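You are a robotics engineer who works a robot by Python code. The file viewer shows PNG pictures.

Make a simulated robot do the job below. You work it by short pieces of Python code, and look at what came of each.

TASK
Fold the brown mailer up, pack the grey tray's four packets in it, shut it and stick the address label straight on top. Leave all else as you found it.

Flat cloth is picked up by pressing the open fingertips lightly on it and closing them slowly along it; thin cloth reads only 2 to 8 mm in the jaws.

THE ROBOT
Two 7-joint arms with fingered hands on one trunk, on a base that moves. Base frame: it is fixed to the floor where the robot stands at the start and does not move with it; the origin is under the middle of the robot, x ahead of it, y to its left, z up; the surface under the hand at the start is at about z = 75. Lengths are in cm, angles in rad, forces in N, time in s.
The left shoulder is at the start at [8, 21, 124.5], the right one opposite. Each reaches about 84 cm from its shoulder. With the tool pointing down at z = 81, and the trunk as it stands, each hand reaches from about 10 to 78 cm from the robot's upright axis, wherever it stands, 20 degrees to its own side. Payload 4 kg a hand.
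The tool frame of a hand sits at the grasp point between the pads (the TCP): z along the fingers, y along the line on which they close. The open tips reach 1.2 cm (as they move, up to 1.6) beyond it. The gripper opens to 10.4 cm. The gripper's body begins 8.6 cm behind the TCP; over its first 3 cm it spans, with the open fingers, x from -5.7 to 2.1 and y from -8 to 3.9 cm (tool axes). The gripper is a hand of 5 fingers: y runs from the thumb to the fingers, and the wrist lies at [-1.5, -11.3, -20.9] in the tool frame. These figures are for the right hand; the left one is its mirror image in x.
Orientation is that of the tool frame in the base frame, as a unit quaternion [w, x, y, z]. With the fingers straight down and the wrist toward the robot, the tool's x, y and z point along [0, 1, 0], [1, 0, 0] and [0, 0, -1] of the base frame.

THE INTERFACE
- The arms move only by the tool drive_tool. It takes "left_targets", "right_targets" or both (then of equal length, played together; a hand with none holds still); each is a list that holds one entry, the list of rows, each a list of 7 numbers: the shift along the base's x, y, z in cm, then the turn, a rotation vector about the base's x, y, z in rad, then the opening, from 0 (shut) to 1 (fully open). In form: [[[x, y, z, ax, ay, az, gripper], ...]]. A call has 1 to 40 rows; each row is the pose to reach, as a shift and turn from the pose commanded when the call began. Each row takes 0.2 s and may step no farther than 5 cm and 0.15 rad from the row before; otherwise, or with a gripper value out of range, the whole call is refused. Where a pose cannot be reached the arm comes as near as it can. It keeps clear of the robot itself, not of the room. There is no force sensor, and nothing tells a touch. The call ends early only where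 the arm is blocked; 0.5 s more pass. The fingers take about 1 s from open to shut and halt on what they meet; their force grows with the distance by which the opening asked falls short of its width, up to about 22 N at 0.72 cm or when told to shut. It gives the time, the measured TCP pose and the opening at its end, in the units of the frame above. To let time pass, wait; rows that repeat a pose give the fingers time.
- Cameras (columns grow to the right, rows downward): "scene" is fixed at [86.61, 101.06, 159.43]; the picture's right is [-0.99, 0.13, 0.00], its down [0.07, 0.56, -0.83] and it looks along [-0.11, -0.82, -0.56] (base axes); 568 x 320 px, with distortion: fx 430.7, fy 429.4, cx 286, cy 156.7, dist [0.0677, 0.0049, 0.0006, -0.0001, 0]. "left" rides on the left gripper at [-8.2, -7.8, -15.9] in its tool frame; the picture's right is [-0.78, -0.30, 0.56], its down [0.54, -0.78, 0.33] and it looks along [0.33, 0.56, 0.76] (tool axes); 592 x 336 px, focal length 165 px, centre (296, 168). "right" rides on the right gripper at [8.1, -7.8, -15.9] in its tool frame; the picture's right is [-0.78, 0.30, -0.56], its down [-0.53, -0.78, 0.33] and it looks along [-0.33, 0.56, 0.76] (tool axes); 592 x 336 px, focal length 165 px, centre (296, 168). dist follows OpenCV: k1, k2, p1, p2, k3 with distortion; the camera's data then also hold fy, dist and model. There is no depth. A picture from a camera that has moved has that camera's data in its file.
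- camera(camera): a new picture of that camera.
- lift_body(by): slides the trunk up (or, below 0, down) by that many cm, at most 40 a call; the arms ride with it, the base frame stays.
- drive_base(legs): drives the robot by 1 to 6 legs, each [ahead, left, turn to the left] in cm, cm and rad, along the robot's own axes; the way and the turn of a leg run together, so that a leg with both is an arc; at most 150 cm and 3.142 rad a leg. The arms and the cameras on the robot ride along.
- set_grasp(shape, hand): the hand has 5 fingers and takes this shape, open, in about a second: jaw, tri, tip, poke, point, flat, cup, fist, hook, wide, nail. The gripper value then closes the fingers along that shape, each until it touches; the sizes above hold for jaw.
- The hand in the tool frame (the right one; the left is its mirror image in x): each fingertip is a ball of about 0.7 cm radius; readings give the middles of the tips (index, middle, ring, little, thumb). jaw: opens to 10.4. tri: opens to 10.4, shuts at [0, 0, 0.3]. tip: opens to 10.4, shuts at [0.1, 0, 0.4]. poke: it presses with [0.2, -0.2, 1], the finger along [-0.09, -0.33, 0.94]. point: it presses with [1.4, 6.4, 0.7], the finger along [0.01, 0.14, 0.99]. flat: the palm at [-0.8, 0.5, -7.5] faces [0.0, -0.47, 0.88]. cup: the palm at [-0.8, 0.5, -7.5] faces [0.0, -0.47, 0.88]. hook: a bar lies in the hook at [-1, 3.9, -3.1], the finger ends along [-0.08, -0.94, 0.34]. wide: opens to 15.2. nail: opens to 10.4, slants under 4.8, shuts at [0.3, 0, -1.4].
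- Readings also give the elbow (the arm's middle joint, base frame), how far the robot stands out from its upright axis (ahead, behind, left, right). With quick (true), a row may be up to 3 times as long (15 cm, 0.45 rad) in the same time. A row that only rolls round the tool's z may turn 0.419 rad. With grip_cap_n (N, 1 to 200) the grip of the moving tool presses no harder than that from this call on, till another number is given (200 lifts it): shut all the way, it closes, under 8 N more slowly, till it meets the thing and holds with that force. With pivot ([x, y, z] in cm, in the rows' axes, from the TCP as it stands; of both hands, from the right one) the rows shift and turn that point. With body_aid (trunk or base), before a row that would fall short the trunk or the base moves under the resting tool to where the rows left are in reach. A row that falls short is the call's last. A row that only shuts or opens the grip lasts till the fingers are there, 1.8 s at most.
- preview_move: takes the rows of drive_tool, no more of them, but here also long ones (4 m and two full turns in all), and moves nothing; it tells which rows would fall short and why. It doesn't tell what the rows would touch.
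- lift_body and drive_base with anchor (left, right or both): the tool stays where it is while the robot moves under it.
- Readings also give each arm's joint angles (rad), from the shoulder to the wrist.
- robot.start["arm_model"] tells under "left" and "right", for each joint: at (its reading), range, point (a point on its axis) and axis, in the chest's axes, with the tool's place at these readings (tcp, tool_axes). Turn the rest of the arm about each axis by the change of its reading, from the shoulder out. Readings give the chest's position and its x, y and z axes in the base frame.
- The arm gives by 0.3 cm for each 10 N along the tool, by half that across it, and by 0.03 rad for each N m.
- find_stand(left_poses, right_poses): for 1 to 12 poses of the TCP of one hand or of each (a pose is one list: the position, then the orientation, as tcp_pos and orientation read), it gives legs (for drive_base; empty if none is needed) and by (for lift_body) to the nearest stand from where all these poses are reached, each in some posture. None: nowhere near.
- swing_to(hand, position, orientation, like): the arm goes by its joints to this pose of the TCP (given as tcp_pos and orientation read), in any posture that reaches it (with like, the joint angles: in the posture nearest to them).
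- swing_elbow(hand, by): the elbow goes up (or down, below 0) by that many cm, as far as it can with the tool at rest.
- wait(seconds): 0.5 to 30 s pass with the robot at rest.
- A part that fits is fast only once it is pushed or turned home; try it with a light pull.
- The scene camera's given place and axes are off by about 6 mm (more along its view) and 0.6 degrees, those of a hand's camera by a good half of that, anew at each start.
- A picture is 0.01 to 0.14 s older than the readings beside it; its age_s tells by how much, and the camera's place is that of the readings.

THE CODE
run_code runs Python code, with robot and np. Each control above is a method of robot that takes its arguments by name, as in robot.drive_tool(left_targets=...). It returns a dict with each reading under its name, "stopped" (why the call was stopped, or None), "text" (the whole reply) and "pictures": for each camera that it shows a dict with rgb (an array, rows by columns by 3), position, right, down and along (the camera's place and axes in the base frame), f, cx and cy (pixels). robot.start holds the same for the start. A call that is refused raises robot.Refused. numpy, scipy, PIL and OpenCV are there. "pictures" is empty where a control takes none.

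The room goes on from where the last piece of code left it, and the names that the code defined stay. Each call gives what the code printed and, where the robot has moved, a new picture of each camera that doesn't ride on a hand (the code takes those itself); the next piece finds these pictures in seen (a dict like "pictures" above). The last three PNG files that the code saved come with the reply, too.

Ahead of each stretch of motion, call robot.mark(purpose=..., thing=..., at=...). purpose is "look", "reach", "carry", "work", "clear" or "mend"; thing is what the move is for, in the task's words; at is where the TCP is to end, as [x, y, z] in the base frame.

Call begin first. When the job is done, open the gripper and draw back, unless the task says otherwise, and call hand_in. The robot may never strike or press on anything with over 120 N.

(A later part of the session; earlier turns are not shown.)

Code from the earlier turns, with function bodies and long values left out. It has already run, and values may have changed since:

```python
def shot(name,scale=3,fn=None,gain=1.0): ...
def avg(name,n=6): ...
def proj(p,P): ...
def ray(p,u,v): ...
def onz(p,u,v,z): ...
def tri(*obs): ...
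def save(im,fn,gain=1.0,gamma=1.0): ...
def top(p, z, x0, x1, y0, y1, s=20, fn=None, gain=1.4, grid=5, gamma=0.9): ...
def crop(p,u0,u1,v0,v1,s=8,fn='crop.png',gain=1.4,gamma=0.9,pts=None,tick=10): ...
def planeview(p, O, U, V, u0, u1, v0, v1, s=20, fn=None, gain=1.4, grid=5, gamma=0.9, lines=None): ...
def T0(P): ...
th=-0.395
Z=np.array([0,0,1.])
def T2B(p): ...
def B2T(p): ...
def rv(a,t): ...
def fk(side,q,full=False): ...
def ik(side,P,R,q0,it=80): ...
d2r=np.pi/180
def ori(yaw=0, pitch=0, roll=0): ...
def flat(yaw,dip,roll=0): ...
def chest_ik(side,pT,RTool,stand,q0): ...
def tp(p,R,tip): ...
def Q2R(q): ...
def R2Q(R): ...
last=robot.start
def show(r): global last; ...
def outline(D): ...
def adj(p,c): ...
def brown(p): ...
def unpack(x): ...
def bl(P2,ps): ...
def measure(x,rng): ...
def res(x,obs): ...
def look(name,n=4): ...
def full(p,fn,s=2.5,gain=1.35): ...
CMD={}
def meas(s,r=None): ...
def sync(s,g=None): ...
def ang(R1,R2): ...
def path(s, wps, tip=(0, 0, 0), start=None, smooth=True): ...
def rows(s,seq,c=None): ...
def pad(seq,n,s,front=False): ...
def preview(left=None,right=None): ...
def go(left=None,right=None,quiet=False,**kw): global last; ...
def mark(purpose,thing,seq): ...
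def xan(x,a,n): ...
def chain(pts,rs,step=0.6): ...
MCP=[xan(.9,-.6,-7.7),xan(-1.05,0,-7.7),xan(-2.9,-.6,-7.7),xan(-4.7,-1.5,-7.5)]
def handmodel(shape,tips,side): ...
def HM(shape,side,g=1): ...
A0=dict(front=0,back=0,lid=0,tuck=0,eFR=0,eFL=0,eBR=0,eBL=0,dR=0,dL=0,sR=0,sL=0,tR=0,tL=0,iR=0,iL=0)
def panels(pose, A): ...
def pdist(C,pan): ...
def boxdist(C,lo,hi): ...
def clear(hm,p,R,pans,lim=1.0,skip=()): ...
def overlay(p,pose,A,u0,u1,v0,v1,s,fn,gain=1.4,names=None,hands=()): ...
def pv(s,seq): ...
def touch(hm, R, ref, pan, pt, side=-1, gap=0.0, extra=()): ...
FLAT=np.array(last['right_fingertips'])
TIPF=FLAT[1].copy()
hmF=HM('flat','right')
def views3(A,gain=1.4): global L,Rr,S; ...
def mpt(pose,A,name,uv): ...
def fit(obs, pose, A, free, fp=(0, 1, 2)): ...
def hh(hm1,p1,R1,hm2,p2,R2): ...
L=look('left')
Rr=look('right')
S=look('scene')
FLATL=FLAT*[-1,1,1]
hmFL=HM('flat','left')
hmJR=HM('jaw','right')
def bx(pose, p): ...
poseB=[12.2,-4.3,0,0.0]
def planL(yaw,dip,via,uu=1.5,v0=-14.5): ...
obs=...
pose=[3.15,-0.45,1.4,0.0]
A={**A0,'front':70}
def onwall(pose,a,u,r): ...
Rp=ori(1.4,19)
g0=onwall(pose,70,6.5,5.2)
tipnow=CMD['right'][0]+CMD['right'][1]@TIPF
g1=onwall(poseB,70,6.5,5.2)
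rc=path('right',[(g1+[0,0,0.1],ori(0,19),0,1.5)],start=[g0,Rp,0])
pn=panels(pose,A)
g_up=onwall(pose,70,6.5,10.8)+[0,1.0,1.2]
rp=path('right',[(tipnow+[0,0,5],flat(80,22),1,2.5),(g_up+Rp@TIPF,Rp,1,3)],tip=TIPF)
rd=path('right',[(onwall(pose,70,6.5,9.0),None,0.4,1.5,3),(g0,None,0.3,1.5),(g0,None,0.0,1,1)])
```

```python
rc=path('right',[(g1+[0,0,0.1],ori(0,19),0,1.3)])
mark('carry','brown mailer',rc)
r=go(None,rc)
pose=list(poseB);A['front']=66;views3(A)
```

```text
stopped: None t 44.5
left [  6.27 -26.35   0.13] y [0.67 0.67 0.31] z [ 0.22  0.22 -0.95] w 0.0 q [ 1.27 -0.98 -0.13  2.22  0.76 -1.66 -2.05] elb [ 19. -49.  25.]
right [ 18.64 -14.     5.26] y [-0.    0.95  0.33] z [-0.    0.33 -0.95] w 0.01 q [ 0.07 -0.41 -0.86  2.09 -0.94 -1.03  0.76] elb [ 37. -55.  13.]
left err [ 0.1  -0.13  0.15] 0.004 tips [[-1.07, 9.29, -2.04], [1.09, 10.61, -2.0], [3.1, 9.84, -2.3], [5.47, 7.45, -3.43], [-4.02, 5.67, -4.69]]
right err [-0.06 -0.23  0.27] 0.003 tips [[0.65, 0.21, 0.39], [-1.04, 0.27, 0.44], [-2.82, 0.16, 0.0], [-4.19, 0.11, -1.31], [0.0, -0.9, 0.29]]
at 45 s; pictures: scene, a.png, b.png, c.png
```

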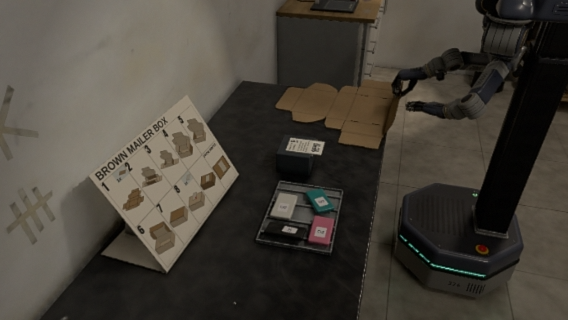

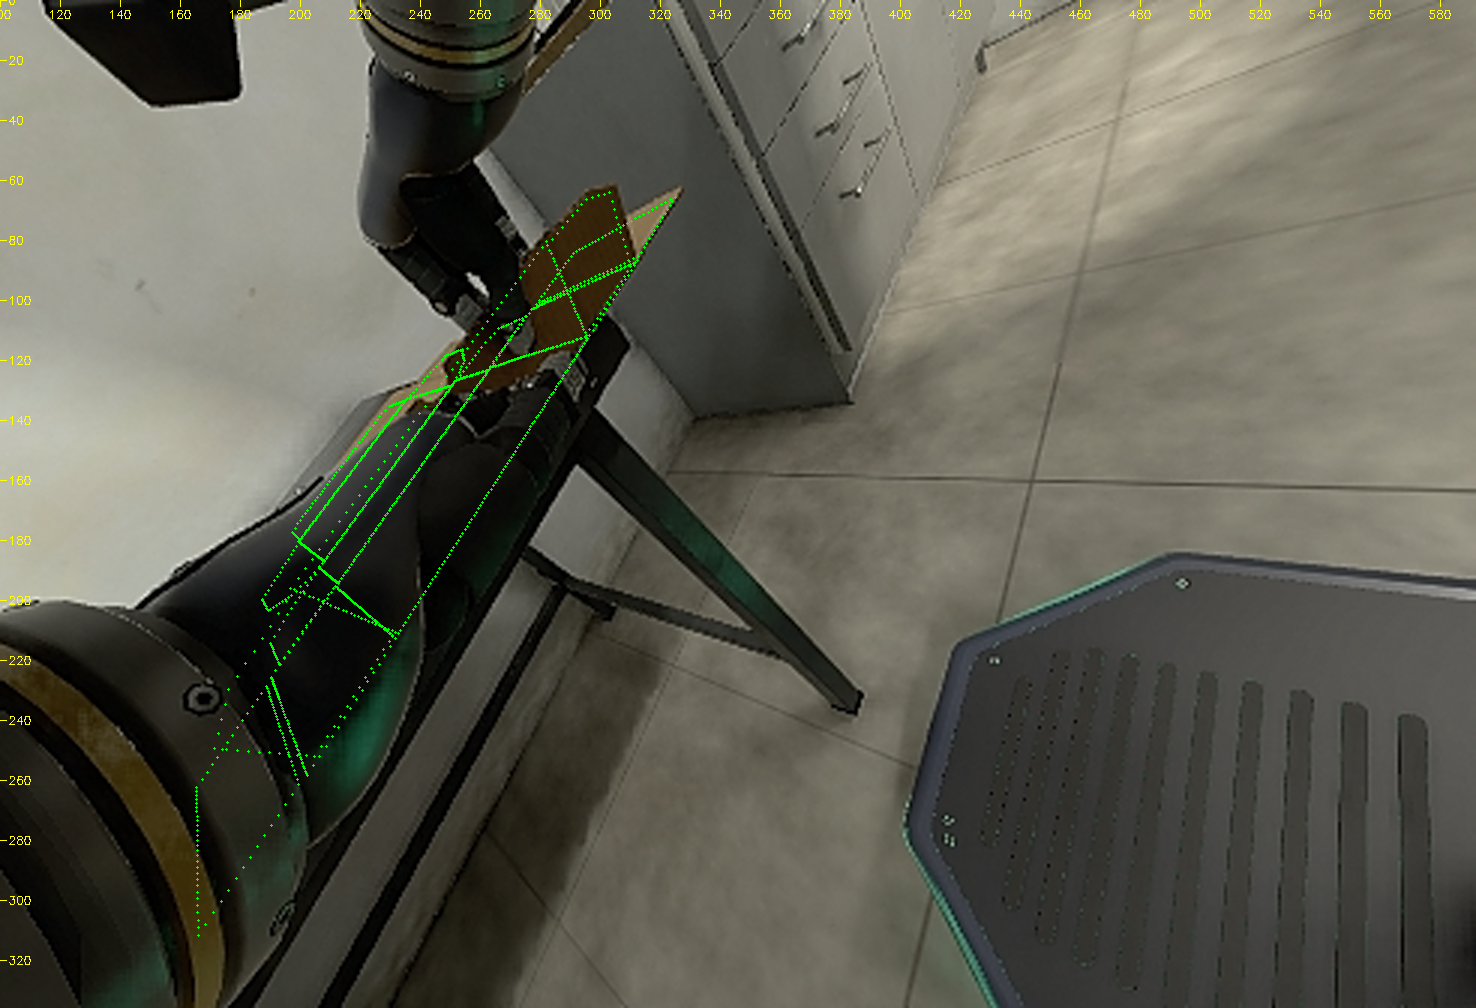

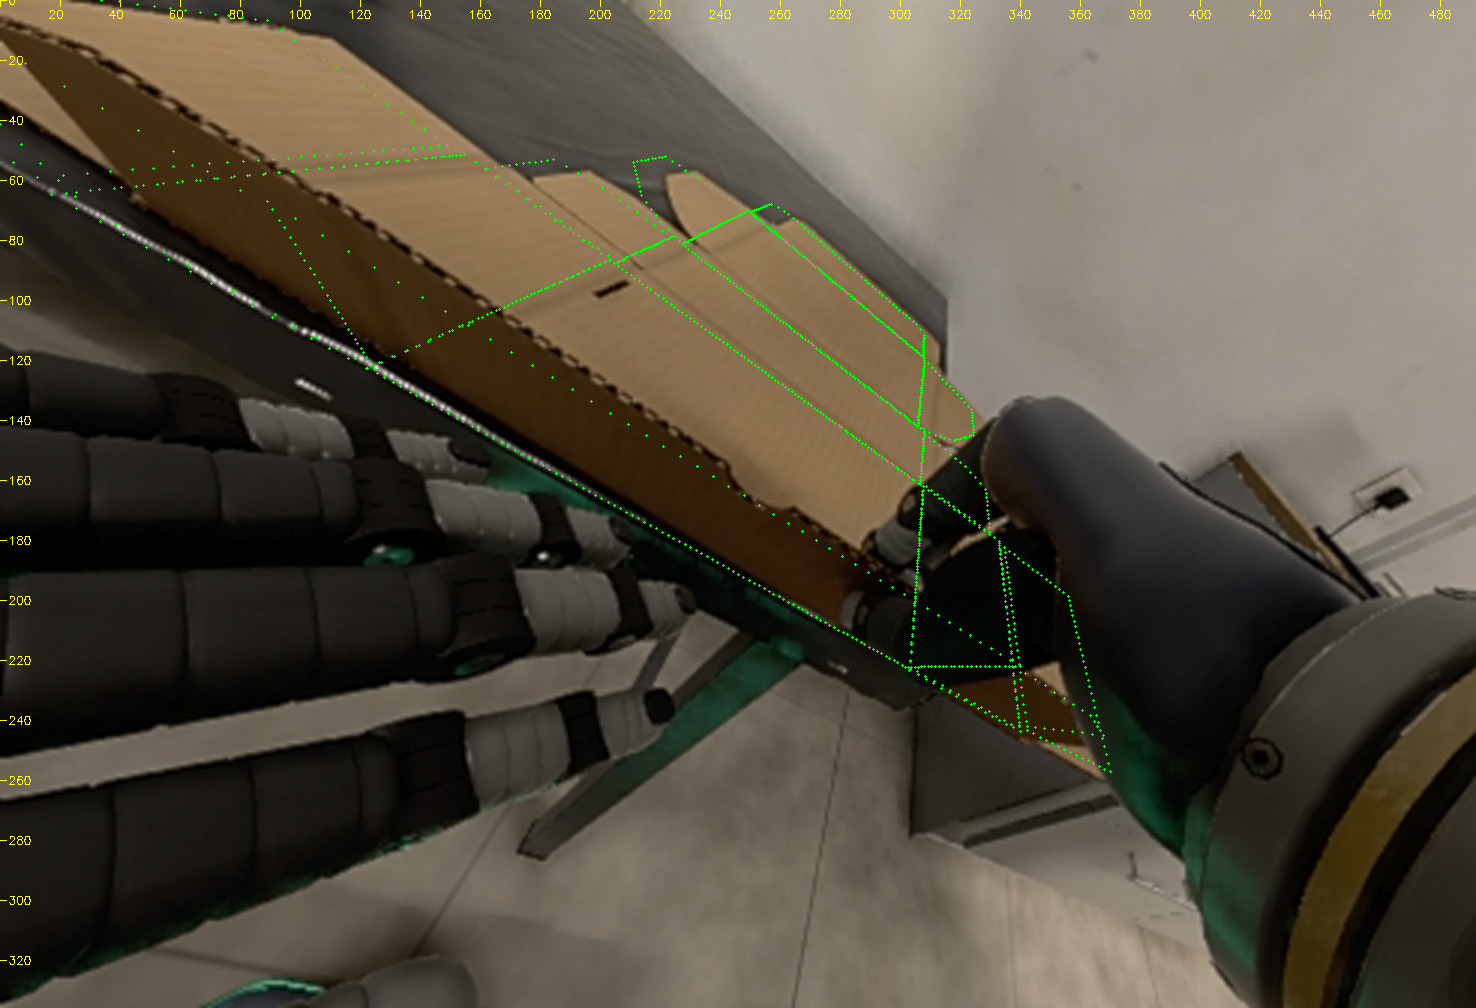

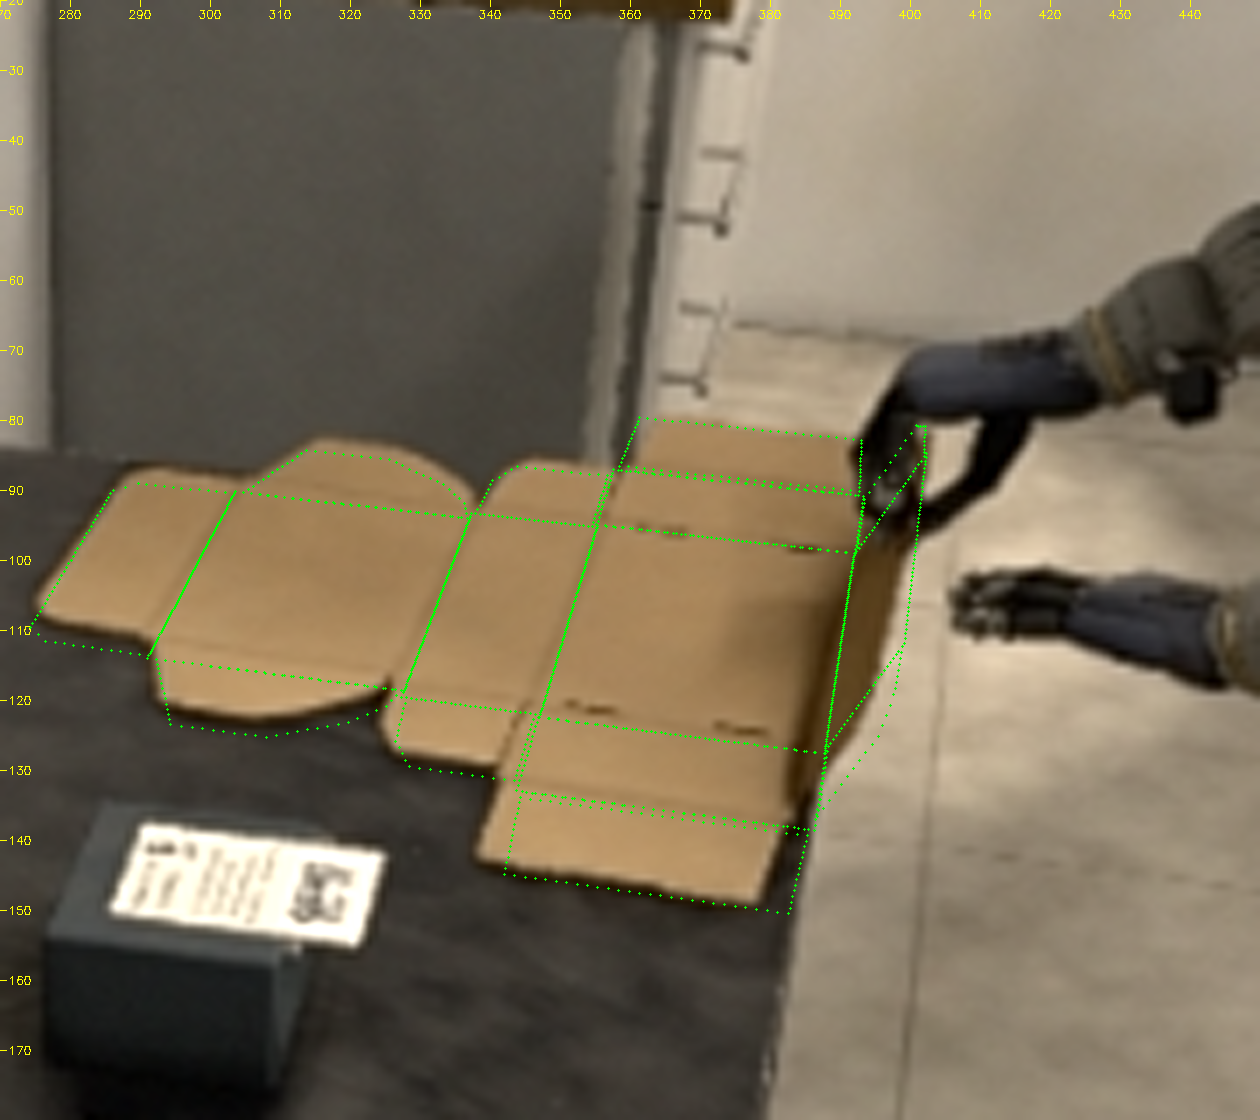

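```python
obs=[(Rr,'base',(-11.47,4.05),(204,96.3)),(Rr,'dL',(-18,21.8),(222.5,58.5)),(Rr,'iL',(-28.28,7.1),(111,13)),(L,'iR',(28.28,-7.1),(327.5,62)),(S,'iL',(-28.28,7.1),(338,142.5)),(S,'iL',(-28.28,-7.1),(378.5,149)),(S,'base',(-11.47,4.05),(354,121)),(S,'base',(-11.47,-4.05),(375.5,124)),(S,'dL',(-18,27.2),(293,121))]
pose,A=fit(obs,pose,A,[],fp=(0,1,2))
Rp=CMD['right'][1];p0=CMD['right'][0];yw=pose[2]
hold=bx(pose,(4.3,3.8,0.9))
rp=path('right',[(p0,None,0.35,1,2),(p0+[0,-1.3,4.5],None,0.45,2.2),(bx(pose,(6,-3,11.5)),ori(40,8),0.8,3),(hold+[0,-0.3,3.5],ori(85+yw),1,3),(hold,None,1,1.0)])
pn=panels(pose,A);print([(clear(HM('jaw','right',b[2]),*b[:2],pn,0.8)) for b in rp],pv('right',rp))
wpL=[];hmFL=handmodel('flat',last['left_fingertips'],'left')
for a,Rr_ in[(66,flat(-45,10)),(100,flat(-45,12)),(130,flat(-45,12)),(148,flat(-45,10)),(166,flat(-45,8))]:
    pn=panels(pose,{**A0,'front':a});p=touch(hmFL,Rr_,FLATL[1],pn['front'],(1.5,-7.7-5.8),extra=(pn['eFL'],));wpL.append((p,Rr_))
    print(a,(p+Rr_@FLATL[1]).round(1),clear(hmFL,p,Rr_,pn),clear(hmJR,*rp[-1][:2],pn,1.5,skip=('base',)),hh(hmFL,p,Rr_,hmJR,*rp[-1][:2]))
lf=path('left',[(p,R,1,1.3) for p,R in wpL]);print(len(lf),pv('left',lf))
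```

```text
pose [12.93 -3.77 -2.6   0.  ] {} res [-0.2  0.7 -1.5  0.6 -0.4  1.7  0.4  1.5 -0.5  0.1 -1.   0.1  0.4  0.4
 -0.   0.5 -0.6 -0.4]
[['front-thumb 0.6'], [], [], [], [], [], [], [], [], [], [], [], [], [], [], [], [], ['base-middle 0.6', 'table-middle 0.8'], ['base-middle -0.3', 'back-ring 0.3', 'table-middle -0.1']] every row is in reach
66 [ 13.9 -15.4   4.6] ['front-ring 0.0'] ['back-ring 0.3', 'sR-thumb 1.1', 'table-middle -0.1'] ring/palm 12.5
100 [ 14.1 -12.1   6. ] ['front-ring 0.0'] ['back-ring 0.3', 'sR-thumb 1.1', 'table-middle -0.1'] ring/palm 9.0
130 [14.2 -8.8  5.3] ['front-ring 0.0'] ['back-ring 0.3', 'sR-thumb 1.1', 'table-middle -0.1'] ring/index 6.0
148 [14.3 -7.2  4. ] ['front-ring 0.0'] ['back-ring 0.3', 'sR-thumb 1.1', 'table-middle -0.1'] ring/index 4.6
166 [14.3 -6.1  2.2] ['front-ring 0.0'] ['back-ring 0.3', 'sR-thumb 1.1', 'table-middle -0.1'] ring/index 3.7
13 every row is in reach
at 45 s; pictures: scene
```

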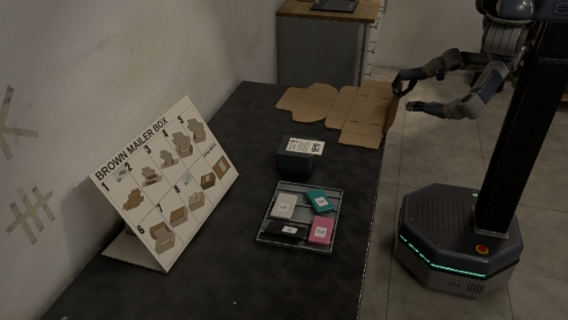

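```python
mark('reach','brown mailer',rp)
r=go(None,rp)
lf=path('left',[(p,R,1,1.3) for p,R in wpL])
mark('work','brown mailer',lf)
r=go(lf,None)
A['front']=160;views3(A)
```

```text
stopped: None t 50.0
left [  6.26 -26.34   0.12] y [0.67 0.67 0.31] z [ 0.22  0.22 -0.95] w 0.0 q [ 1.27 -0.98 -0.13  2.22  0.77 -1.66 -2.05] elb [ 19. -49.  25.]
right [17.37 -0.14  1.3 ] y [-0.99  0.14  0.02] z [-0.02  0.01 -1.  ] w 9.84 q [ 0.23  0.61 -0.69  1.3   0.93 -1.41 -0.99] elb [ 42. -26.  14.]
left err [ 0.08 -0.13  0.14] 0.004 tips [[-1.15, 9.37, -2.16], [1.09, 10.61, -2.0], [3.1, 9.84, -2.3], [5.39, 7.37, -3.38], [-4.02, 5.67, -4.69]]
right err [-0.03  0.03  0.4 ] 0.019 tips [[0.64, 5.9, 0.3], [-1.09, 5.81, 0.37], [-2.81, 6.01, 0.06], [-4.35, 5.68, -1.91], [-0.04, -5.89, 0.22]]
stopped: None t 53.1
left [  8.52 -13.46  -2.27] y [0.66 0.64 0.39] z [ 0.26  0.29 -0.92] w 0.0 q [ 1.47 -0.78 -0.64  1.93  0.6  -1.46 -1.87] elb [ 17. -45.  19.]
right [17.32 -0.14  1.29] y [-0.99  0.14  0.02] z [-0.02  0.01 -1.  ] w 9.89 q [ 0.25  0.62 -0.72  1.3   0.95 -1.39 -0.98] elb [ 42. -26.  14.]
left err [ 0.1  -0.06  0.86] 0.056 tips [[-1.22, 9.52, -2.09], [1.07, 10.86, -2.27], [3.19, 10.32, -3.09], [5.48, 7.58, -3.64], [-4.02, 5.67, -4.69]]
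right err [-0.08  0.03  0.39] 0.019 tips [[0.64, 5.9, 0.3], [-1.22, 5.97, 0.44], [-2.81, 6.01, 0.06], [-4.35, 5.68, -1.91], [-0.09, -6.08, 0.23]]
at 53 s; pictures: scene, a.png, b.png, c.png
```

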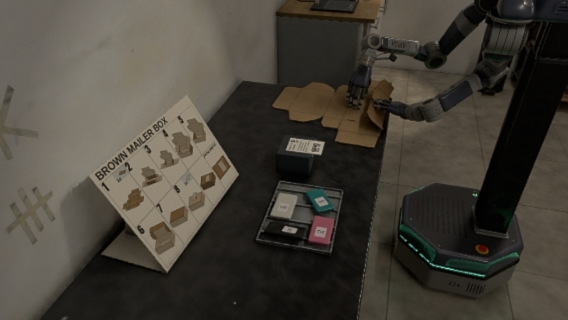

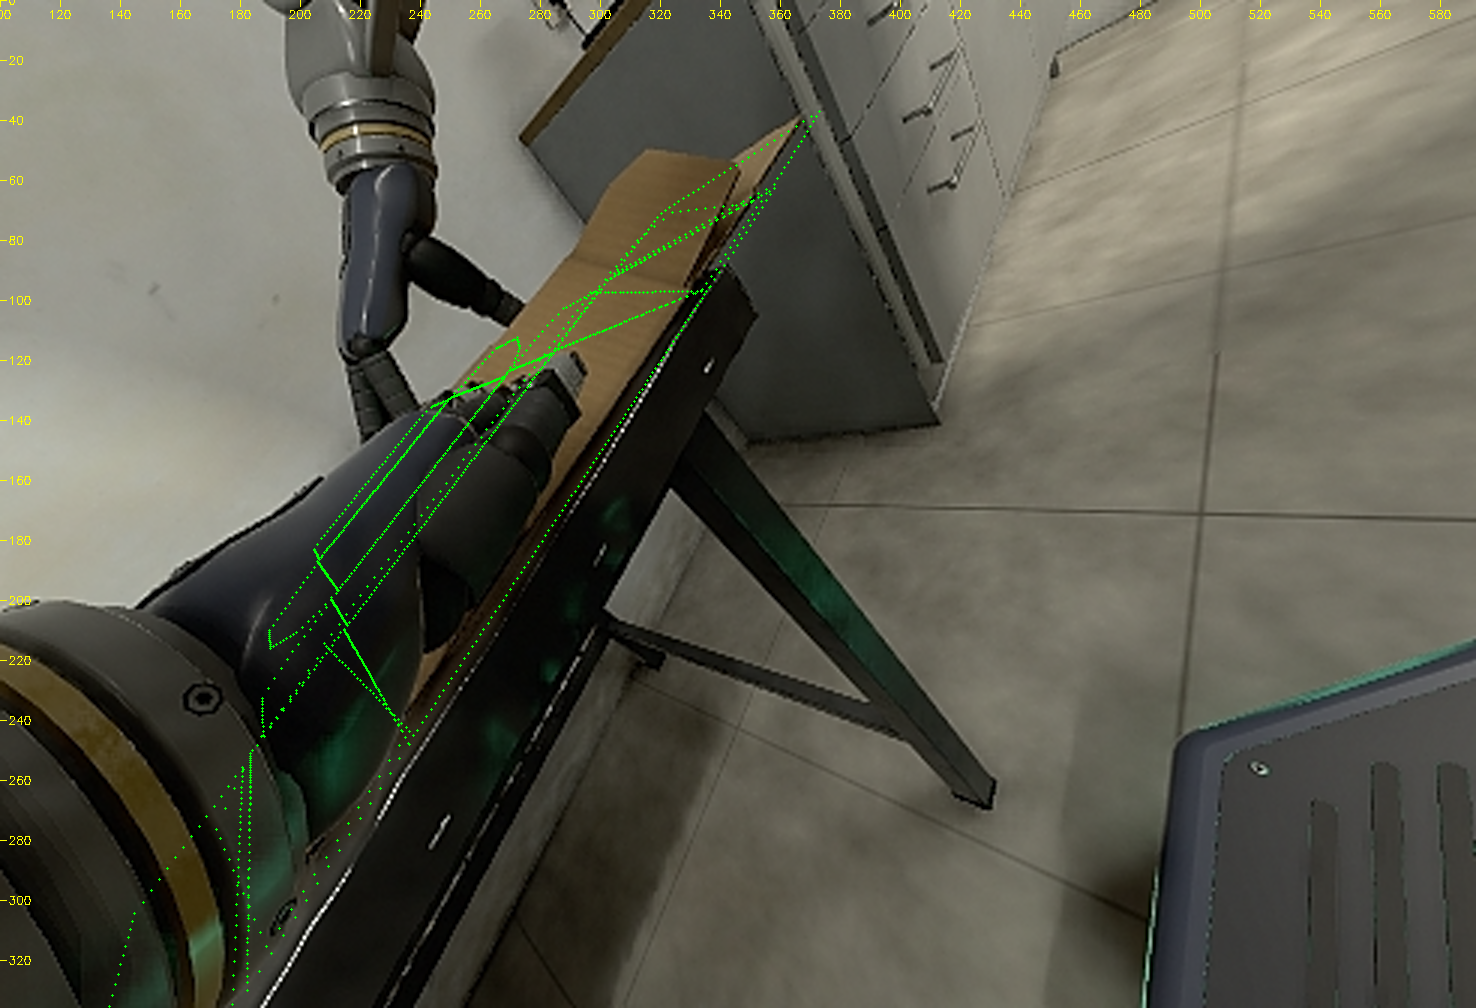

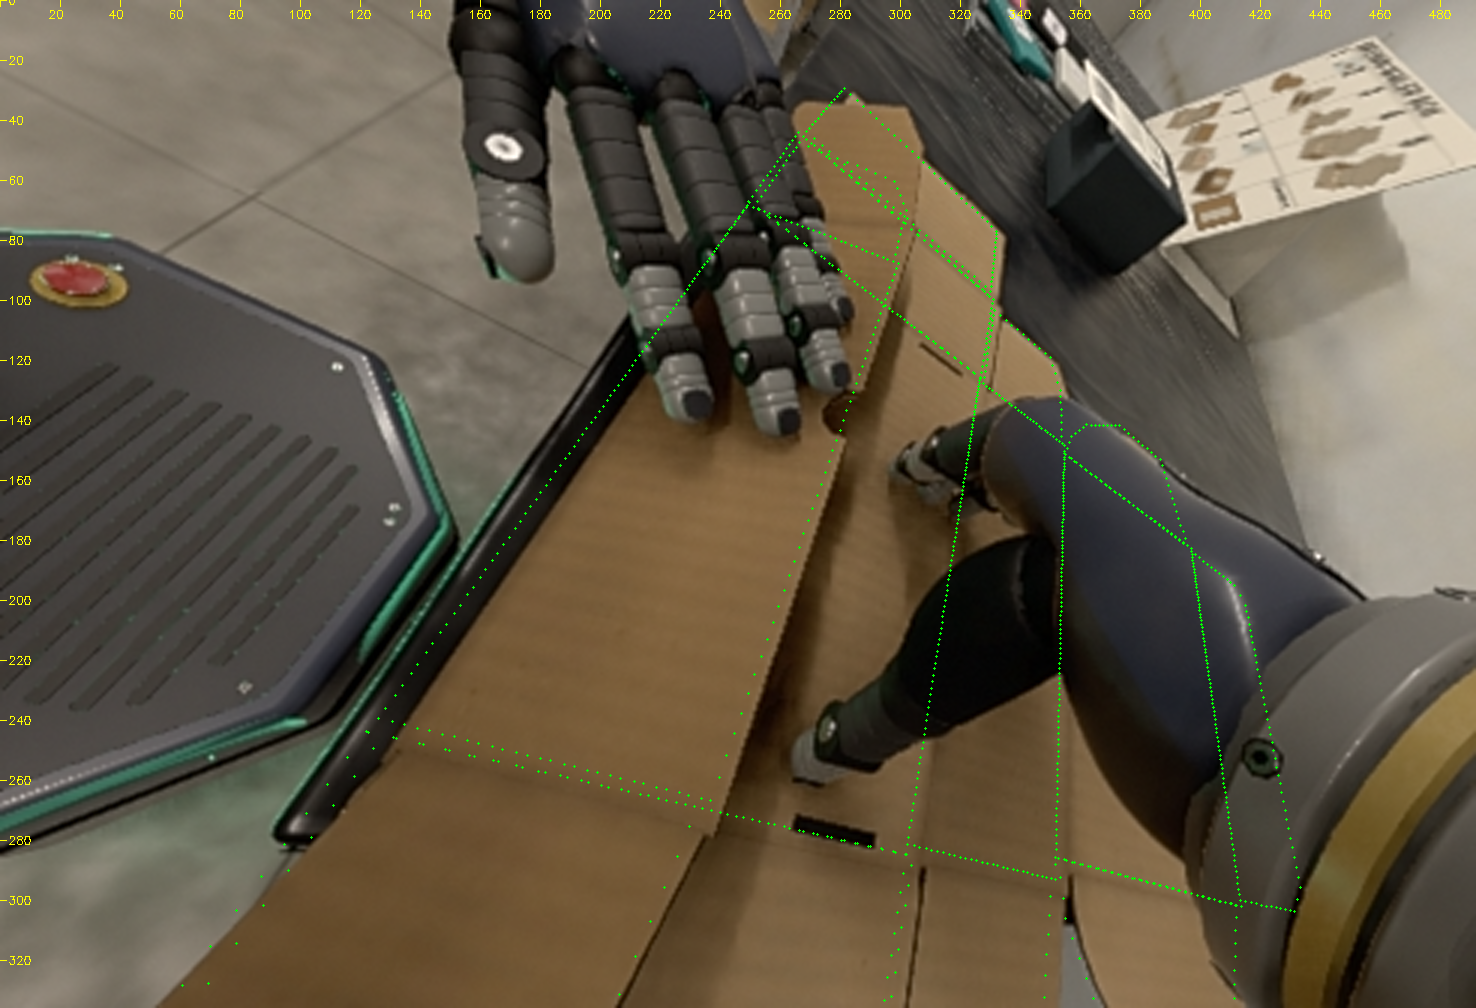

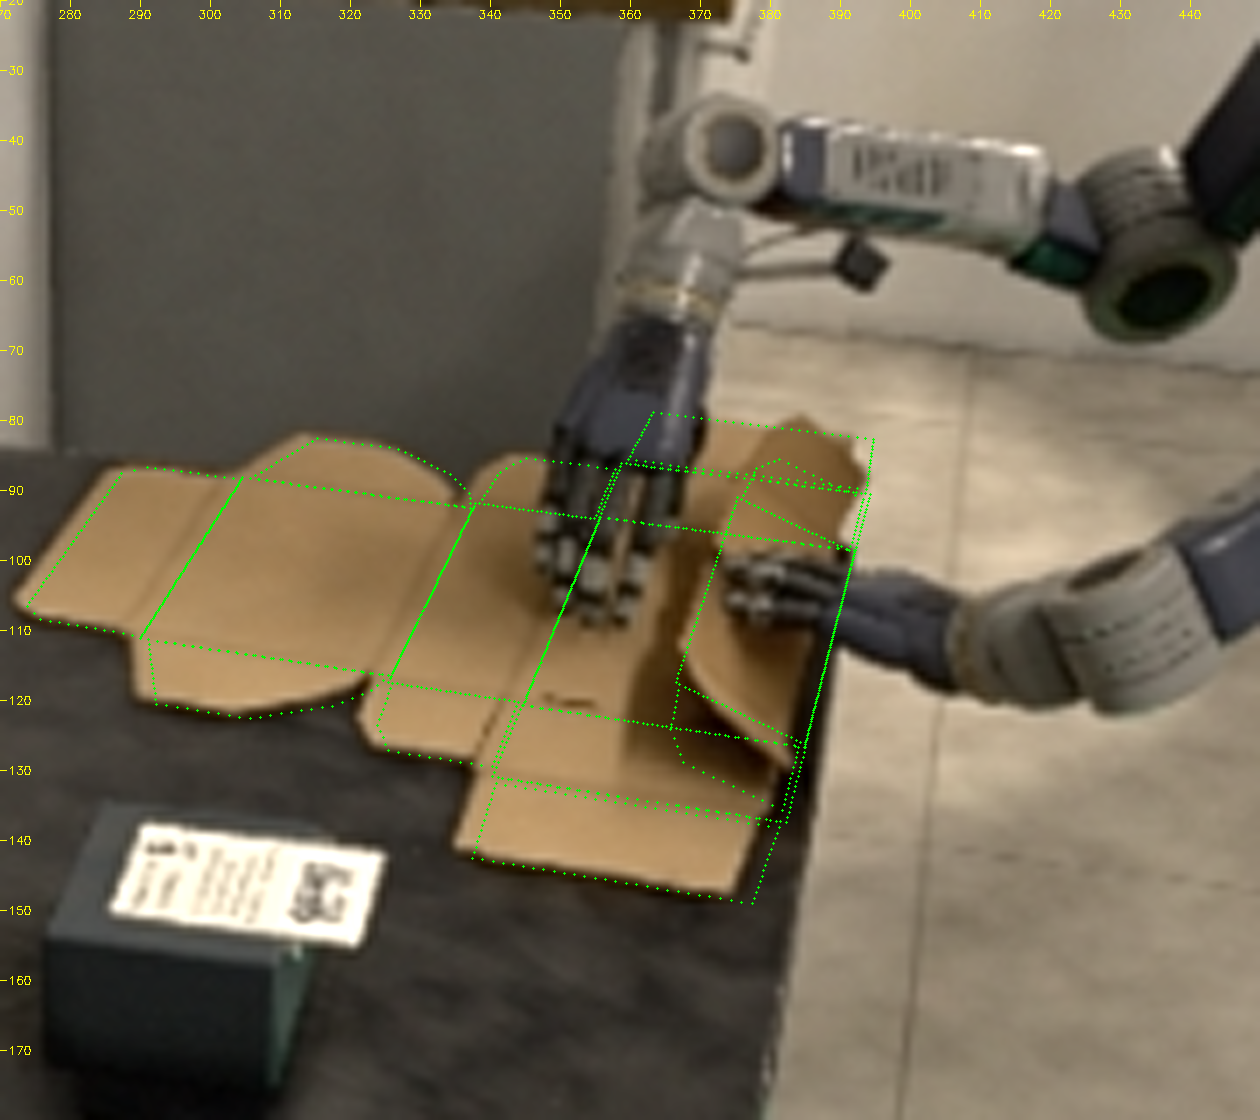

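```python
obs=[(Rr,'base',(11.47,4.05),(278,277)),(Rr,'base',(-11.47,4.05),(313.5,120)),(Rr,'iL',(-28.28,7.1),(335,79)),(Rr,'lid',(11.3,15.45),(357,292)),(S,'iL',(-28.28,7.1),(335,141)),(S,'iL',(-28.28,-7.1),(375,147.5)),(S,'base',(-11.47,4.05),(351,120)),(S,'dL',(-18,27.2),(289.5,119.5)),
(Rr,'front',(11.8,-15.43),(238,279)),(Rr,'front',(1.1,-15.43),(282,146)),(Rr,'front',(-1.1,-15.43),(287,131)),(L,'front',(11.8,-15.43),(291,85)),(L,'eFR',(19.1,-13.7),(315.5,50)),(L,'eFR',(19.1,-8),(346,53)),(Rr,'eFL',(-19.1,-13.7),(303,35)),(Rr,'eFL',(-19.1,-8),(265,34))]
pose,A=fit(obs,pose,{**A0,'front':150},['front','eFR','eFL'],fp=(0,1,2))
crop(L,270,380,25,135,s=10,fn='a.png');overlay(S,pose,A,330,420,70,155,12,'c.png',1.8)
```

```text
pose [13.4  -2.97 -2.28  0.  ] {'front': np.float64(142.0), 'eFR': np.float64(-19.5), 'eFL': np.float64(-19.9)} res [ 2.2  0.1  0.4  0.7 -0.8  0.8 -0.4  0.8  1.   0.7  0.7  0.6  1.6  0.6
  1.3  0.5  1.9 -1.5  0.3  1.2  0.5  0.2  0.3  0.7  2.9 -1.5  5.   0.6
 -1.3 -0.2  0.4  0.2]
at 53 s; pictures: a.png, c.png
```

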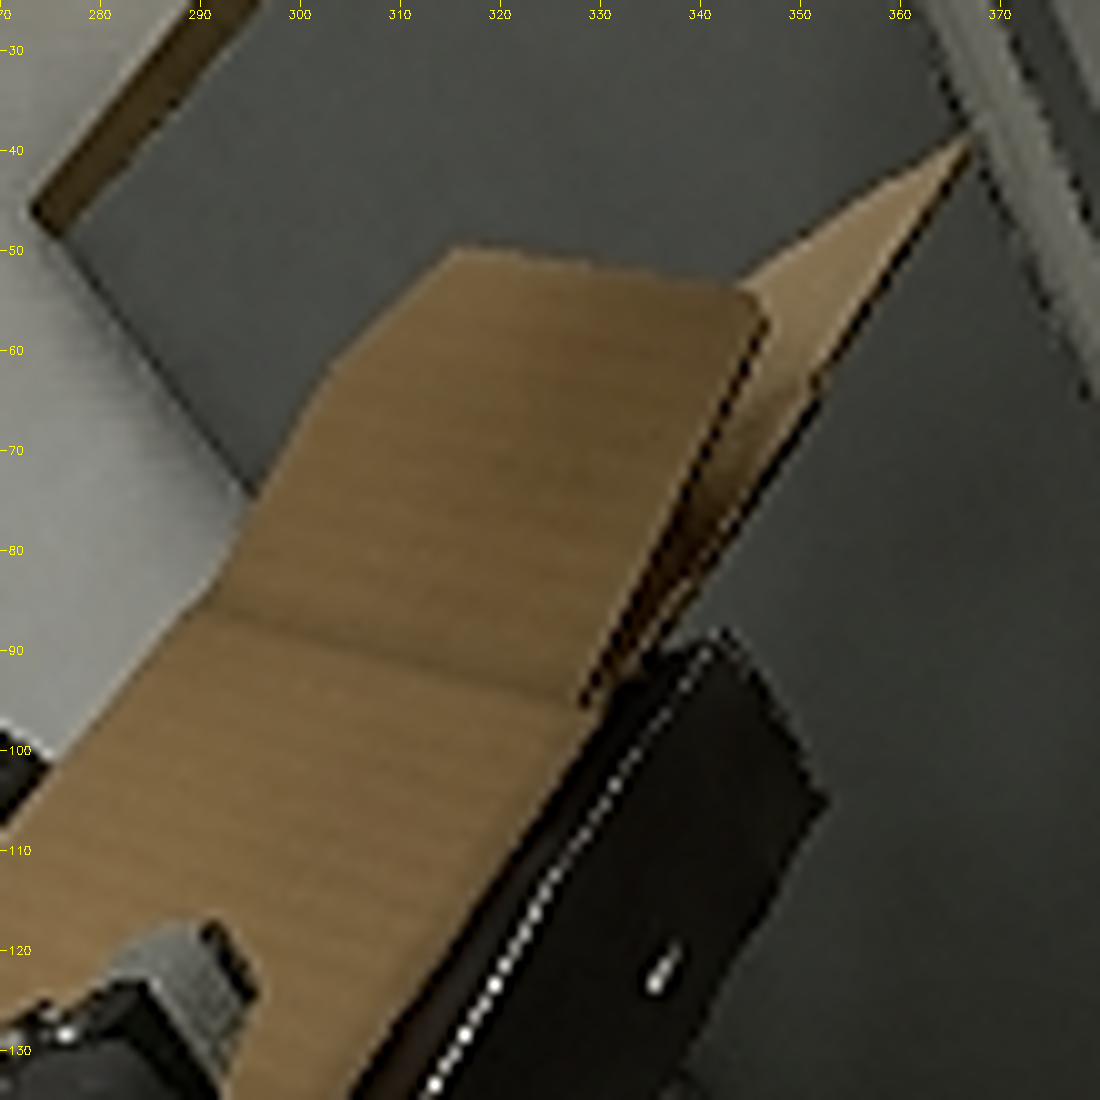

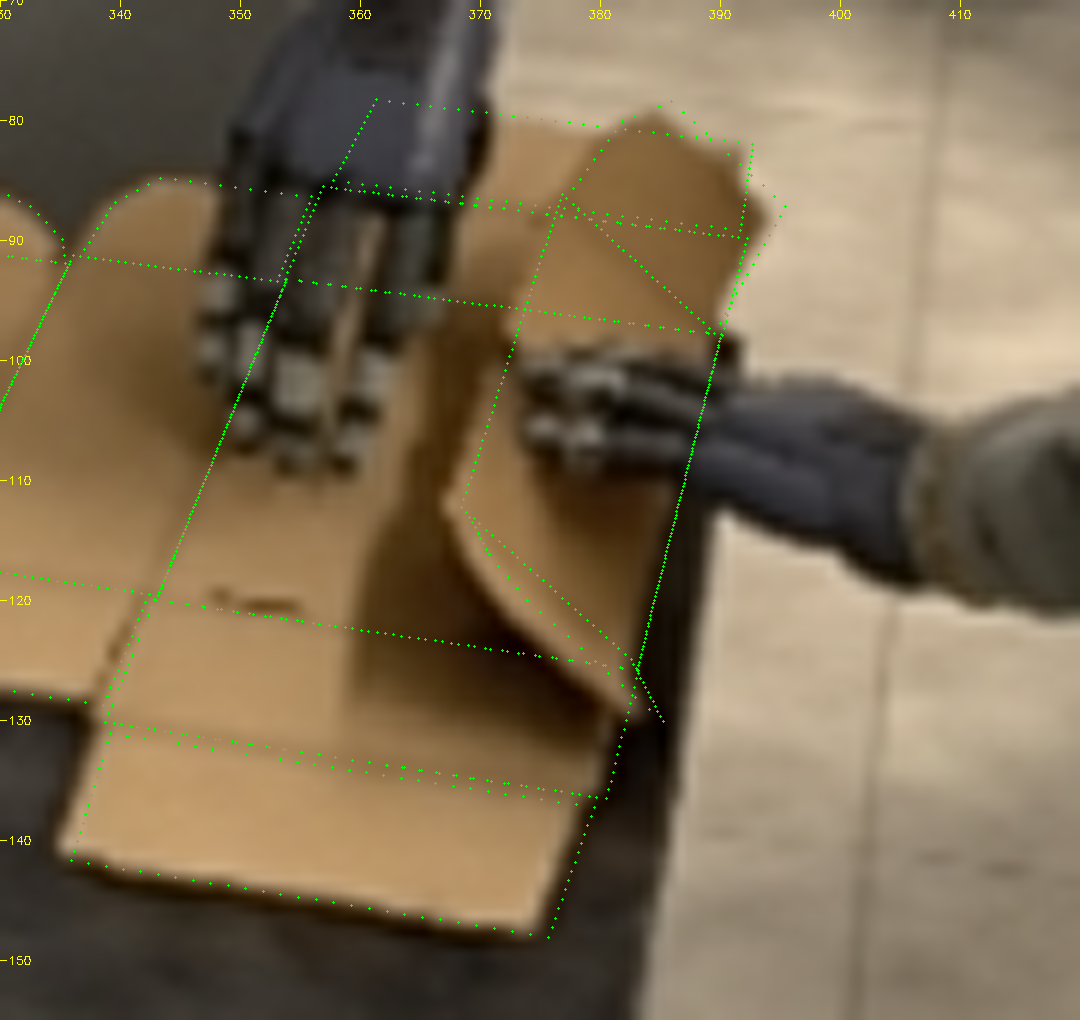

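```python
A={**A0,'front':140,'eFR':-10,'eFL':-10}
Rb=rv(Z,pose[2]*d2r)
def lidpose(thv,tipbox,yaw,dip,roll=None,gap=0):
    pn=panels(pose,{**A,'back':thv});roll=thv if roll is None else roll
    R=Rb@rv([1,0,0],roll*d2r)@flat(yaw,dip)
    p=touch(hmF,R,TIPF,pn['lid'],tipbox,extra=(pn['dR'],pn['back']) if tipbox[0]>11 else (pn['back'],),gap=gap)
    return p,R,pn
plan=[(0,(14.3,20.5),72,4),(10,(13.5,20.5),74,2),(22,(8.5,20.5),80,-3),(45,(8,20.3),90,-6),(70,(8,20.2),96,-7),(95,(8,20),98,-7),(120,(8,20),100,-7),(142,(8,20),102,-7)]
W=[]
for a in plan:
    p,R,pn=lidpose(*a);W.append((p,R));print(a[0],(p+R@TIPF).round(1),'wrist',(p+R@[-1.5,-11.3,-20.9]).round(0),clear(hmF,p,R,pn,1.0),clear(hmFL,*meas('left'),pn,1.5,skip=('front','base')))
p0=CMD['right'][0];Rs=W[0][1]
tipS=W[0][0]+Rs@TIPF
prep=tipS+[8,-2,-0.3]
ra=path('right',[(p0+[1,0,5],None,1,2.5),(np.array([33,6,7.5]),Rb@flat(76,16),1,3.5),(prep-Rs@TIPF+[0,0,2.5],Rs,1,3)])
pn=panels(pose,A);print([clear(hmJR,*b[:2],pn,1.0) for b in ra])
rb=path('right',[(tipS+[4,-1,-0.8],Rs,1,1.8),(tipS+[0,0,-0.7],Rs,1,1.5)],tip=TIPF,start=ra[-1]);print([clear(hmF,*b[:2],pn,1.0) for b in rb])
rl=path('right',[(p+R@TIPF,R,1,1.6) for p,R in W[1:]],tip=TIPF,start=rb[-1])
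print(len(ra),len(rb),len(rl),pv('right',ra+rb+rl))
```

```text
0 [28.5 17.  -1.9] wrist [55.  8.  7.] ['eBR-thumb 0.4', 'dR-ring 0.0'] []
10 [27.7 17.1  0.2] wrist [54.  8.  6.] ['eBR-thumb 0.8', 'dR-ring 0.0', 'table-middle 0.3'] []
22 [22.7 16.8  3.5] wrist [51. 10.  7.] ['lid-middle 0.0', 'eBR-thumb 0.7', 'dR-ring -0.6', 'iR-cam -0.3', 'table-thumb 0.6'] []
45 [22.1 14.3  8. ] wrist [51. 11. 11.] ['lid-ring 0.0', 'eBR-thumb 0.9', 'dR-palm -0.7'] []
70 [21.9  9.9 11.3] wrist [50.  7. 16.] ['lid-ring 0.0', 'dR-palm -0.7'] []
95 [21.7  4.7 12.4] wrist [50.  0. 17.] ['lid-ring 0.0', 'dR-palm -0.7'] []
120 [21.5 -0.6 11.3] wrist [50. -7. 15.] ['lid-ring 0.0', 'dR-palm -0.7'] []
142 [21.3 -4.4  8.6] wrist [ 49. -13.  10.] ['lid-ring 0.0', 'dR-palm -0.6'] []
[[], [], [], [], [], [], [], [], [], [], [], [], []]
[[], [], [], [], [], ['dR-ring 0.6']]
13 6 22 right hand would fall short: row 13, 14, 15, 16, 17, 18, 19, 20, 21, 22, 23, 24, 25, 26, 27, 28, 33, 34, 35, 36, 37, 38, 39, 40 (row 13: joint 4 at its end (1 is at the shoulder); short by 2.3 cm and 0.017 rad; another posture of the arm reaches the last pose;
at 53 s; pictures: scene
```

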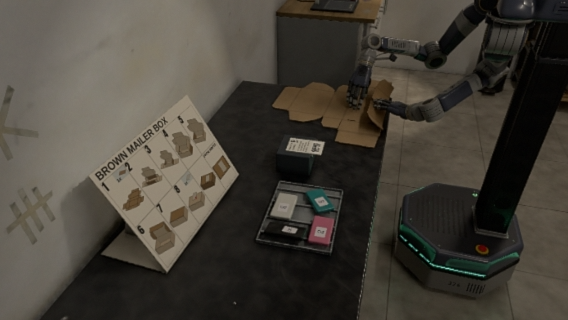

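```python
def stand_now():
    x,y,h=last['robot x, y, heading'];p=B2T([x,y,75]);return [p[0],p[1],h-th,last['chest position'][2]-124.55]
def ikS(side,p,R,st,q0,it=40):
    Rc=np.array([[0,1,0],[-1,0,0],[0,0,1.]])@rv(Z,-st[2])
    return ik(side,Rc@(np.array(p)-[st[0],st[1],49.55+st[3]])-[0.26,0.08,0],Rc@R,q0,it)
def track(side,seq,st,q0=None,every=2,verbose=False):
    q=np.array(last[side+'_joint angles']) if q0 is None else q0;worst=0;mm=9;out=[]
    for p,R,*_ in list(seq[::every])+[seq[-1]]:
        q,ep,er,mg=ikS(side,p,R,st,q,25);worst=max(worst,ep+er*20);mm=min(mm,mg);out.append(q)
        if verbose:print(q.round(2),round(ep,1),round(er,2))
    return round(worst,1),round(mm,2),q
st=stand_now();print(np.round(st,2))
for s2 in [st,[st[0]+4,st[1]+2,0.25,-10],[st[0]+4,st[1]+2,0.25,-16],[st[0],st[1],0,-20]]:
    print(np.round(s2,2),'L',track('left',[CMD['left']]*3,s2),'R',track('right',ra+rb+rl,s2,verbose=s2[3]==-16))
```

```text
[ 1.590e+01 -4.923e+01 -1.000e-02 -1.022e+01]
[ 1.590e+01 -4.923e+01 -1.000e-02 -1.022e+01] L (np.float64(0.0), np.float64(0.59), array([ 0.76693907, -0.49690446, -0.44476012,  1.91806845,  0.77353128,
       -1.14040647, -1.40770549])) R (np.float64(25.7), np.float64(0.0), array([ 0.48829353,  0.04066935, -0.09372446,  1.50824504,  1.69551712,
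       -1.58144473, -3.00197   ]))
[ 19.9  -47.23   0.25 -10.  ] L (np.float64(0.0), np.float64(0.68), array([ 0.78037539, -0.37622724, -0.62749009,  1.82554565,  0.75913257,
       -1.24181412, -1.41301342])) R (np.float64(26.2), np.float64(0.0), array([ 1.04383061, -0.20631137, -0.24977459,  1.70780764,  1.63231338,
       -1.72656998, -3.00197   ]))
[ 0.68  0.68 -0.96  1.71  1.02 -1.54 -0.62] 0.0 0.0
[ 0.88  0.84 -1.15  1.76  1.23 -1.42 -0.55] 0.0 0.0
[ 1.12  0.91 -1.2   1.69  1.43 -1.36 -0.73] 0.0 0.0
[ 1.25  0.93 -1.17  1.55  1.59 -1.36 -0.94] 0.0 0.0
[ 1.29  0.91 -1.14  1.39  1.66 -1.38 -1.14] 0.0 0.0
[ 1.28  0.85 -1.08  1.16  1.7  -1.4  -1.38] 0.0 0.0
[ 1.19  0.81 -0.99  0.83  1.74 -1.41 -1.67] 0.0 0.0
[ 1.12  0.76 -0.95  0.79  1.7  -1.36 -1.71] 0.0 0.0
[ 1.06  0.73 -0.91  0.81  1.67 -1.32 -1.68] 0.0 0.0
[ 1.01  0.71 -0.89  0.84  1.64 -1.28 -1.64] 0.0 0.0
[ 0.98  0.68 -0.8   0.87  1.67 -1.27 -1.81] 0.0 0.0
[ 0.9   0.67 -0.73  0.86  1.69 -1.27 -1.94] 0.0 0.0
[ 0.81  0.69 -0.65  0.83  1.71 -1.3  -2.09] 0.0 0.0
[ 0.8   0.71 -0.6   0.87  1.71 -1.36 -2.29] 0.0 0.0
[ 0.82  0.69 -0.58  1.    1.69 -1.39 -2.44] 0.0 0.0
[ 0.88  0.64 -0.59  1.19  1.67 -1.39 -2.58] 0.0 0.0
[ 0.95  0.52 -0.58  1.39  1.64 -1.39 -2.75] 0.0 0.0
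[ 1.01  0.38 -0.55  1.57  1.62 -1.42 -2.96] 0.0 0.0
[ 1.04  0.21 -0.48  1.71  1.61 -1.48 -3.  ] 0.8 0.22
[ 1.06  0.03 -0.4   1.81  1.63 -1.57 -3.  ] 2.0 0.53
[ 1.1  -0.16 -0.33  1.86  1.66 -1.69 -3.  ] 3.5 0.9
[ 1.09 -0.16 -0.31  1.86  1.66 -1.69 -3.  ] 3.5 0.9
[ 19.9  -47.23   0.25 -16.  ] L (np.float64(0.0), np.float64(0.56), array([ 0.74790143, -0.3328938 , -0.6717677 ,  2.00449245,  0.70951944,
       -1.34027665, -1.20545668])) R (np.float64(21.5), np.float64(0.0), array([ 1.08998403, -0.16272996, -0.31447885,  1.86270642,  1.65969167,
       -1.69184354, -3.00197   ]))
[ 15.9  -49.23   0.   -20.  ] L (np.float64(0.0), np.float64(0.36), array([ 0.73580325, -0.41683408, -0.54933276,  2.20501866,  0.63897828,
       -1.32523289, -1.0594888 ])) R (np.float64(18.2), np.float64(0.0), array([ 0.44277299,  0.13302639, -0.03484002,  1.7319652 ,  1.69464151,
       -1.5455077 , -3.00197   ]))
at 53 s; pictures: none, as the robot has not moved
```

```python
def handmodel(shape,tips,side):
    tips=np.array(tips,float).copy()
    if side=='left': tips[:,0]*=-1
    S=[];lab=[]
    def add(l,c): S.extend(c);lab.extend([l]*len(c))
    for i,nm in enumerate(['index','middle','ring','little']):
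        m=MCP[i];t=tips[i];L_=[8.2,8.6,8.2,6.7][i];d=np.linalg.norm(t-m);e=(t-m)/d
        out=np.array([0,e[2],-e[1]]);out/=np.linalg.norm(out)
        h=np.sqrt(max((L_/2)**2-(d/2)**2,0.01))*0.9
        add(nm,chain([m,m+e*d*0.47+out*h,m+e*d*0.78+out*h*0.62,t],[.9,.8,.75,.7]))
    if shape=='flat': add('thumb',chain([xan(2.0,-7.5,-6.4),xan(3.3,-4,-6.3),xan(3.9,0.5,-6.5),tips[4]],[1.4,1.4,.9,.7]))
    else:
        tb=xan(1.0,-6.5,-6.6);add('thumb',chain([tb,tb+(tips[4]-tb)*.45+[0.3,-0.3,0],tips[4]],[1.5,1.05,.7]))
    for x in(.8,-1.7,-4.3): add('palm',chain([xan(x,-1.5 if x>-3 else -2.3,-8.1),xan(x*.7-.5,-10,-8.2)],[1.3,1.7],1.2))
    add('wrist',chain([[-1.5,-5.9,-14.2],[-1.5,-11.3,-20.9]],[3.7,4.5],2));add('cam',[[8.4,-8.4,-16.8,2.3]])
    S=np.array(S)
    if side=='left':S[:,0]*=-1
    return S,np.array(lab)
hmF=HM('flat','right');hmFL=HM('flat','left');hmJR=HM('jaw','right');hmJL=HM('jaw','left')
def lidpose2(thv,pt,yaw,dip,roll,ref):
    pn=panels(pose,{**A,'back':thv});R=Rb@rv([1,0,0],roll*d2r)@flat(yaw,dip)
    return touch(hmF,R,ref,pn['lid'],pt,extra=(pn['dR'],pn['back']) if pt[0]>11 else (pn['back'],)),R,pn
TH=FLAT[4]
plan=[(0,(14.3,20.7),72,4,0,TIPF),(11,(13.8,20.7),75,3,8,TIPF),(23,(8.8,20.5),81,1,20,TIPF),(34,(3.5,20.2),88,0,30,TIPF),(55,(8.3,15.6),95,4,28,TH),(85,(8.3,15.0),96,10,15,TH),(115,(8.3,14.8),96,12,5,TH),(144,(8.3,14.6),96,14,0,TH)]
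W=[]
for a in plan:
    p,R,pn=lidpose2(*a);W.append((p,R));print(a[0],(p+R@TIPF).round(1),'wrist',(p+R@[-1.5,-11.3,-20.9]).round(0),clear(hmF,p,R,pn,1.0),clear(hmFL,*meas('left'),pn,1.5,skip=('front','base')))
Rs=W[0][1];tipS=W[0][0]+Rs@TIPF;prep=tipS+[6,-1.5,0]
ra=path('right',[(p0+[1,0,5],None,1,2.5),(np.array([33,6,7.5]),Rb@flat(76,16),1,3.5),(prep-Rs@TIPF+[0,0,1.5],Rs,1,3)])
rb=path('right',[(tipS+[3.5,-0.8,-0.8],Rs,1,1.8),(tipS+[0,0,-0.7],Rs,1,1.5)],tip=TIPF,start=ra[-1])
pn=panels(pose,A);print([clear(hmJR,*b[:2],pn,1.0) for b in ra],[clear(hmF,*b[:2],pn,1.0) for b in [ra[-1]]+rb])
rl=path('right',[(p+R@TIPF,R,1,1.6) for p,R in W[1:]],tip=TIPF,start=rb[-1])
for s2 in [st,[st[0]+3,st[1]+2,0.22,-10.2],[st[0]+4,st[1]+4,0.22,-10.2],[st[0]+3,st[1]+2,0.22,-15]]:
    print(np.round(s2,2),'L',track('left',[CMD['left']]*3,s2)[:2],'R',track('right',ra+rb+rl,s2)[:2])
```

```text
0 [28.5 17.2 -1.9] wrist [55.  8.  7.] ['eBR-thumb 0.5', 'dR-ring 0.0'] []
11 [28.  17.3  0.5] wrist [55.  8.  7.] ['eBR-thumb 0.4', 'dR-ring 0.0', 'table-middle 0.7'] []
23 [23.  16.8  3.6] wrist [51. 10.  9.] ['lid-middle 0.0', 'eBR-thumb -0.0', 'dR-index -0.7'] []
34 [17.7 16.2  5.2] wrist [46. 11. 11.] ['back-thumb 0.9', 'lid-index 0.0', 'eBR-thumb 0.7', 'dR-palm -1.0'] []
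55 [16.3 14.1  7.6] wrist [44. 12. 16.] ['back-thumb 0.0', 'lid-thumb 0.0', 'eBR-thumb 0.3', 'dR-palm -0.6'] []
85 [16.2 10.6  7.2] wrist [43. 10. 19.] ['back-thumb 0.0', 'lid-thumb 0.1', 'eBR-thumb 0.2', 'dR-thumb 0.2'] []
115 [16.1  6.9  5.8] wrist [42.  8. 18.] ['back-thumb 0.0', 'lid-thumb 0.2', 'eBR-thumb 0.4', 'dR-thumb 0.5'] []
144 [16.   3.9  3.2] wrist [42.  6. 16.] ['back-thumb 0.0', 'lid-thumb 0.4', 'eBR-thumb 0.5', 'dR-thumb 0.7'] []
[[], [], [], [], [], [], [], [], [], [], [], [], []] [[], [], [], [], [], ['dR-ring 0.6']]
[ 1.590e+01 -4.923e+01 -1.000e-02 -1.022e+01] L (np.float64(0.0), np.float64(0.59)) R (np.float64(25.0), np.float64(0.0))
[ 18.9  -47.23   0.22 -10.2 ] L (np.float64(0.0), np.float64(0.66)) R (np.float64(0.0), np.float64(0.39))
[ 19.9  -45.23   0.22 -10.2 ] L (np.float64(0.0), np.float64(0.63)) R (np.float64(0.0), np.float64(0.5))
[ 18.9  -47.23   0.22 -15.  ] L (np.float64(0.0), np.float64(0.57)) R (np.float64(0.0), np.float64(0.48))
at 53 s; pictures: none, as the robot has not moved
```

```python
pL=CMD['left'][0]
le=path('left',[(pL+[0,-0.7,0.55],None,1,0.4)])
ra1=path('right',[(p0,None,1,1,1),(p0+[1,0,5],None,1,2.5),(np.array([33,6,7.5]),Rb@flat(76,16),1,3.5)])
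mark('clear','brown mailer',ra1)
r=go(le,ra1)
views3(A)
```

```text
stopped: None t 55.9
left [  8.54 -13.88  -1.91] y [0.66 0.65 0.38] z [ 0.26  0.28 -0.93] w 0.0 q [ 1.47 -0.8  -0.63  1.95  0.58 -1.48 -1.86] elb [ 17. -45.  20.]
right [32.9   6.01  7.62] y [-0.94  0.28  0.21] z [-0.2   0.07 -0.98] w 9.84 q [ 0.51  0.74 -0.49  1.17  1.16 -1.57 -1.23] elb [ 47. -26.  17.]
left err [0.11 0.21 0.67] 0.041 tips [[-1.11, 9.34, -2.13], [1.09, 10.48, -1.87], [3.23, 9.77, -2.36], [5.54, 7.65, -3.62], [-4.02, 5.67, -4.69]]
right err [-0.1   0.01  0.12] 0.009 tips [[0.64, 5.9, 0.3], [-1.15, 5.93, 0.46], [-2.81, 6.01, 0.06], [-4.35, 5.68, -1.91], [-0.01, -5.89, 0.22]]
at 56 s; pictures: scene, a.png, b.png, c.png
```

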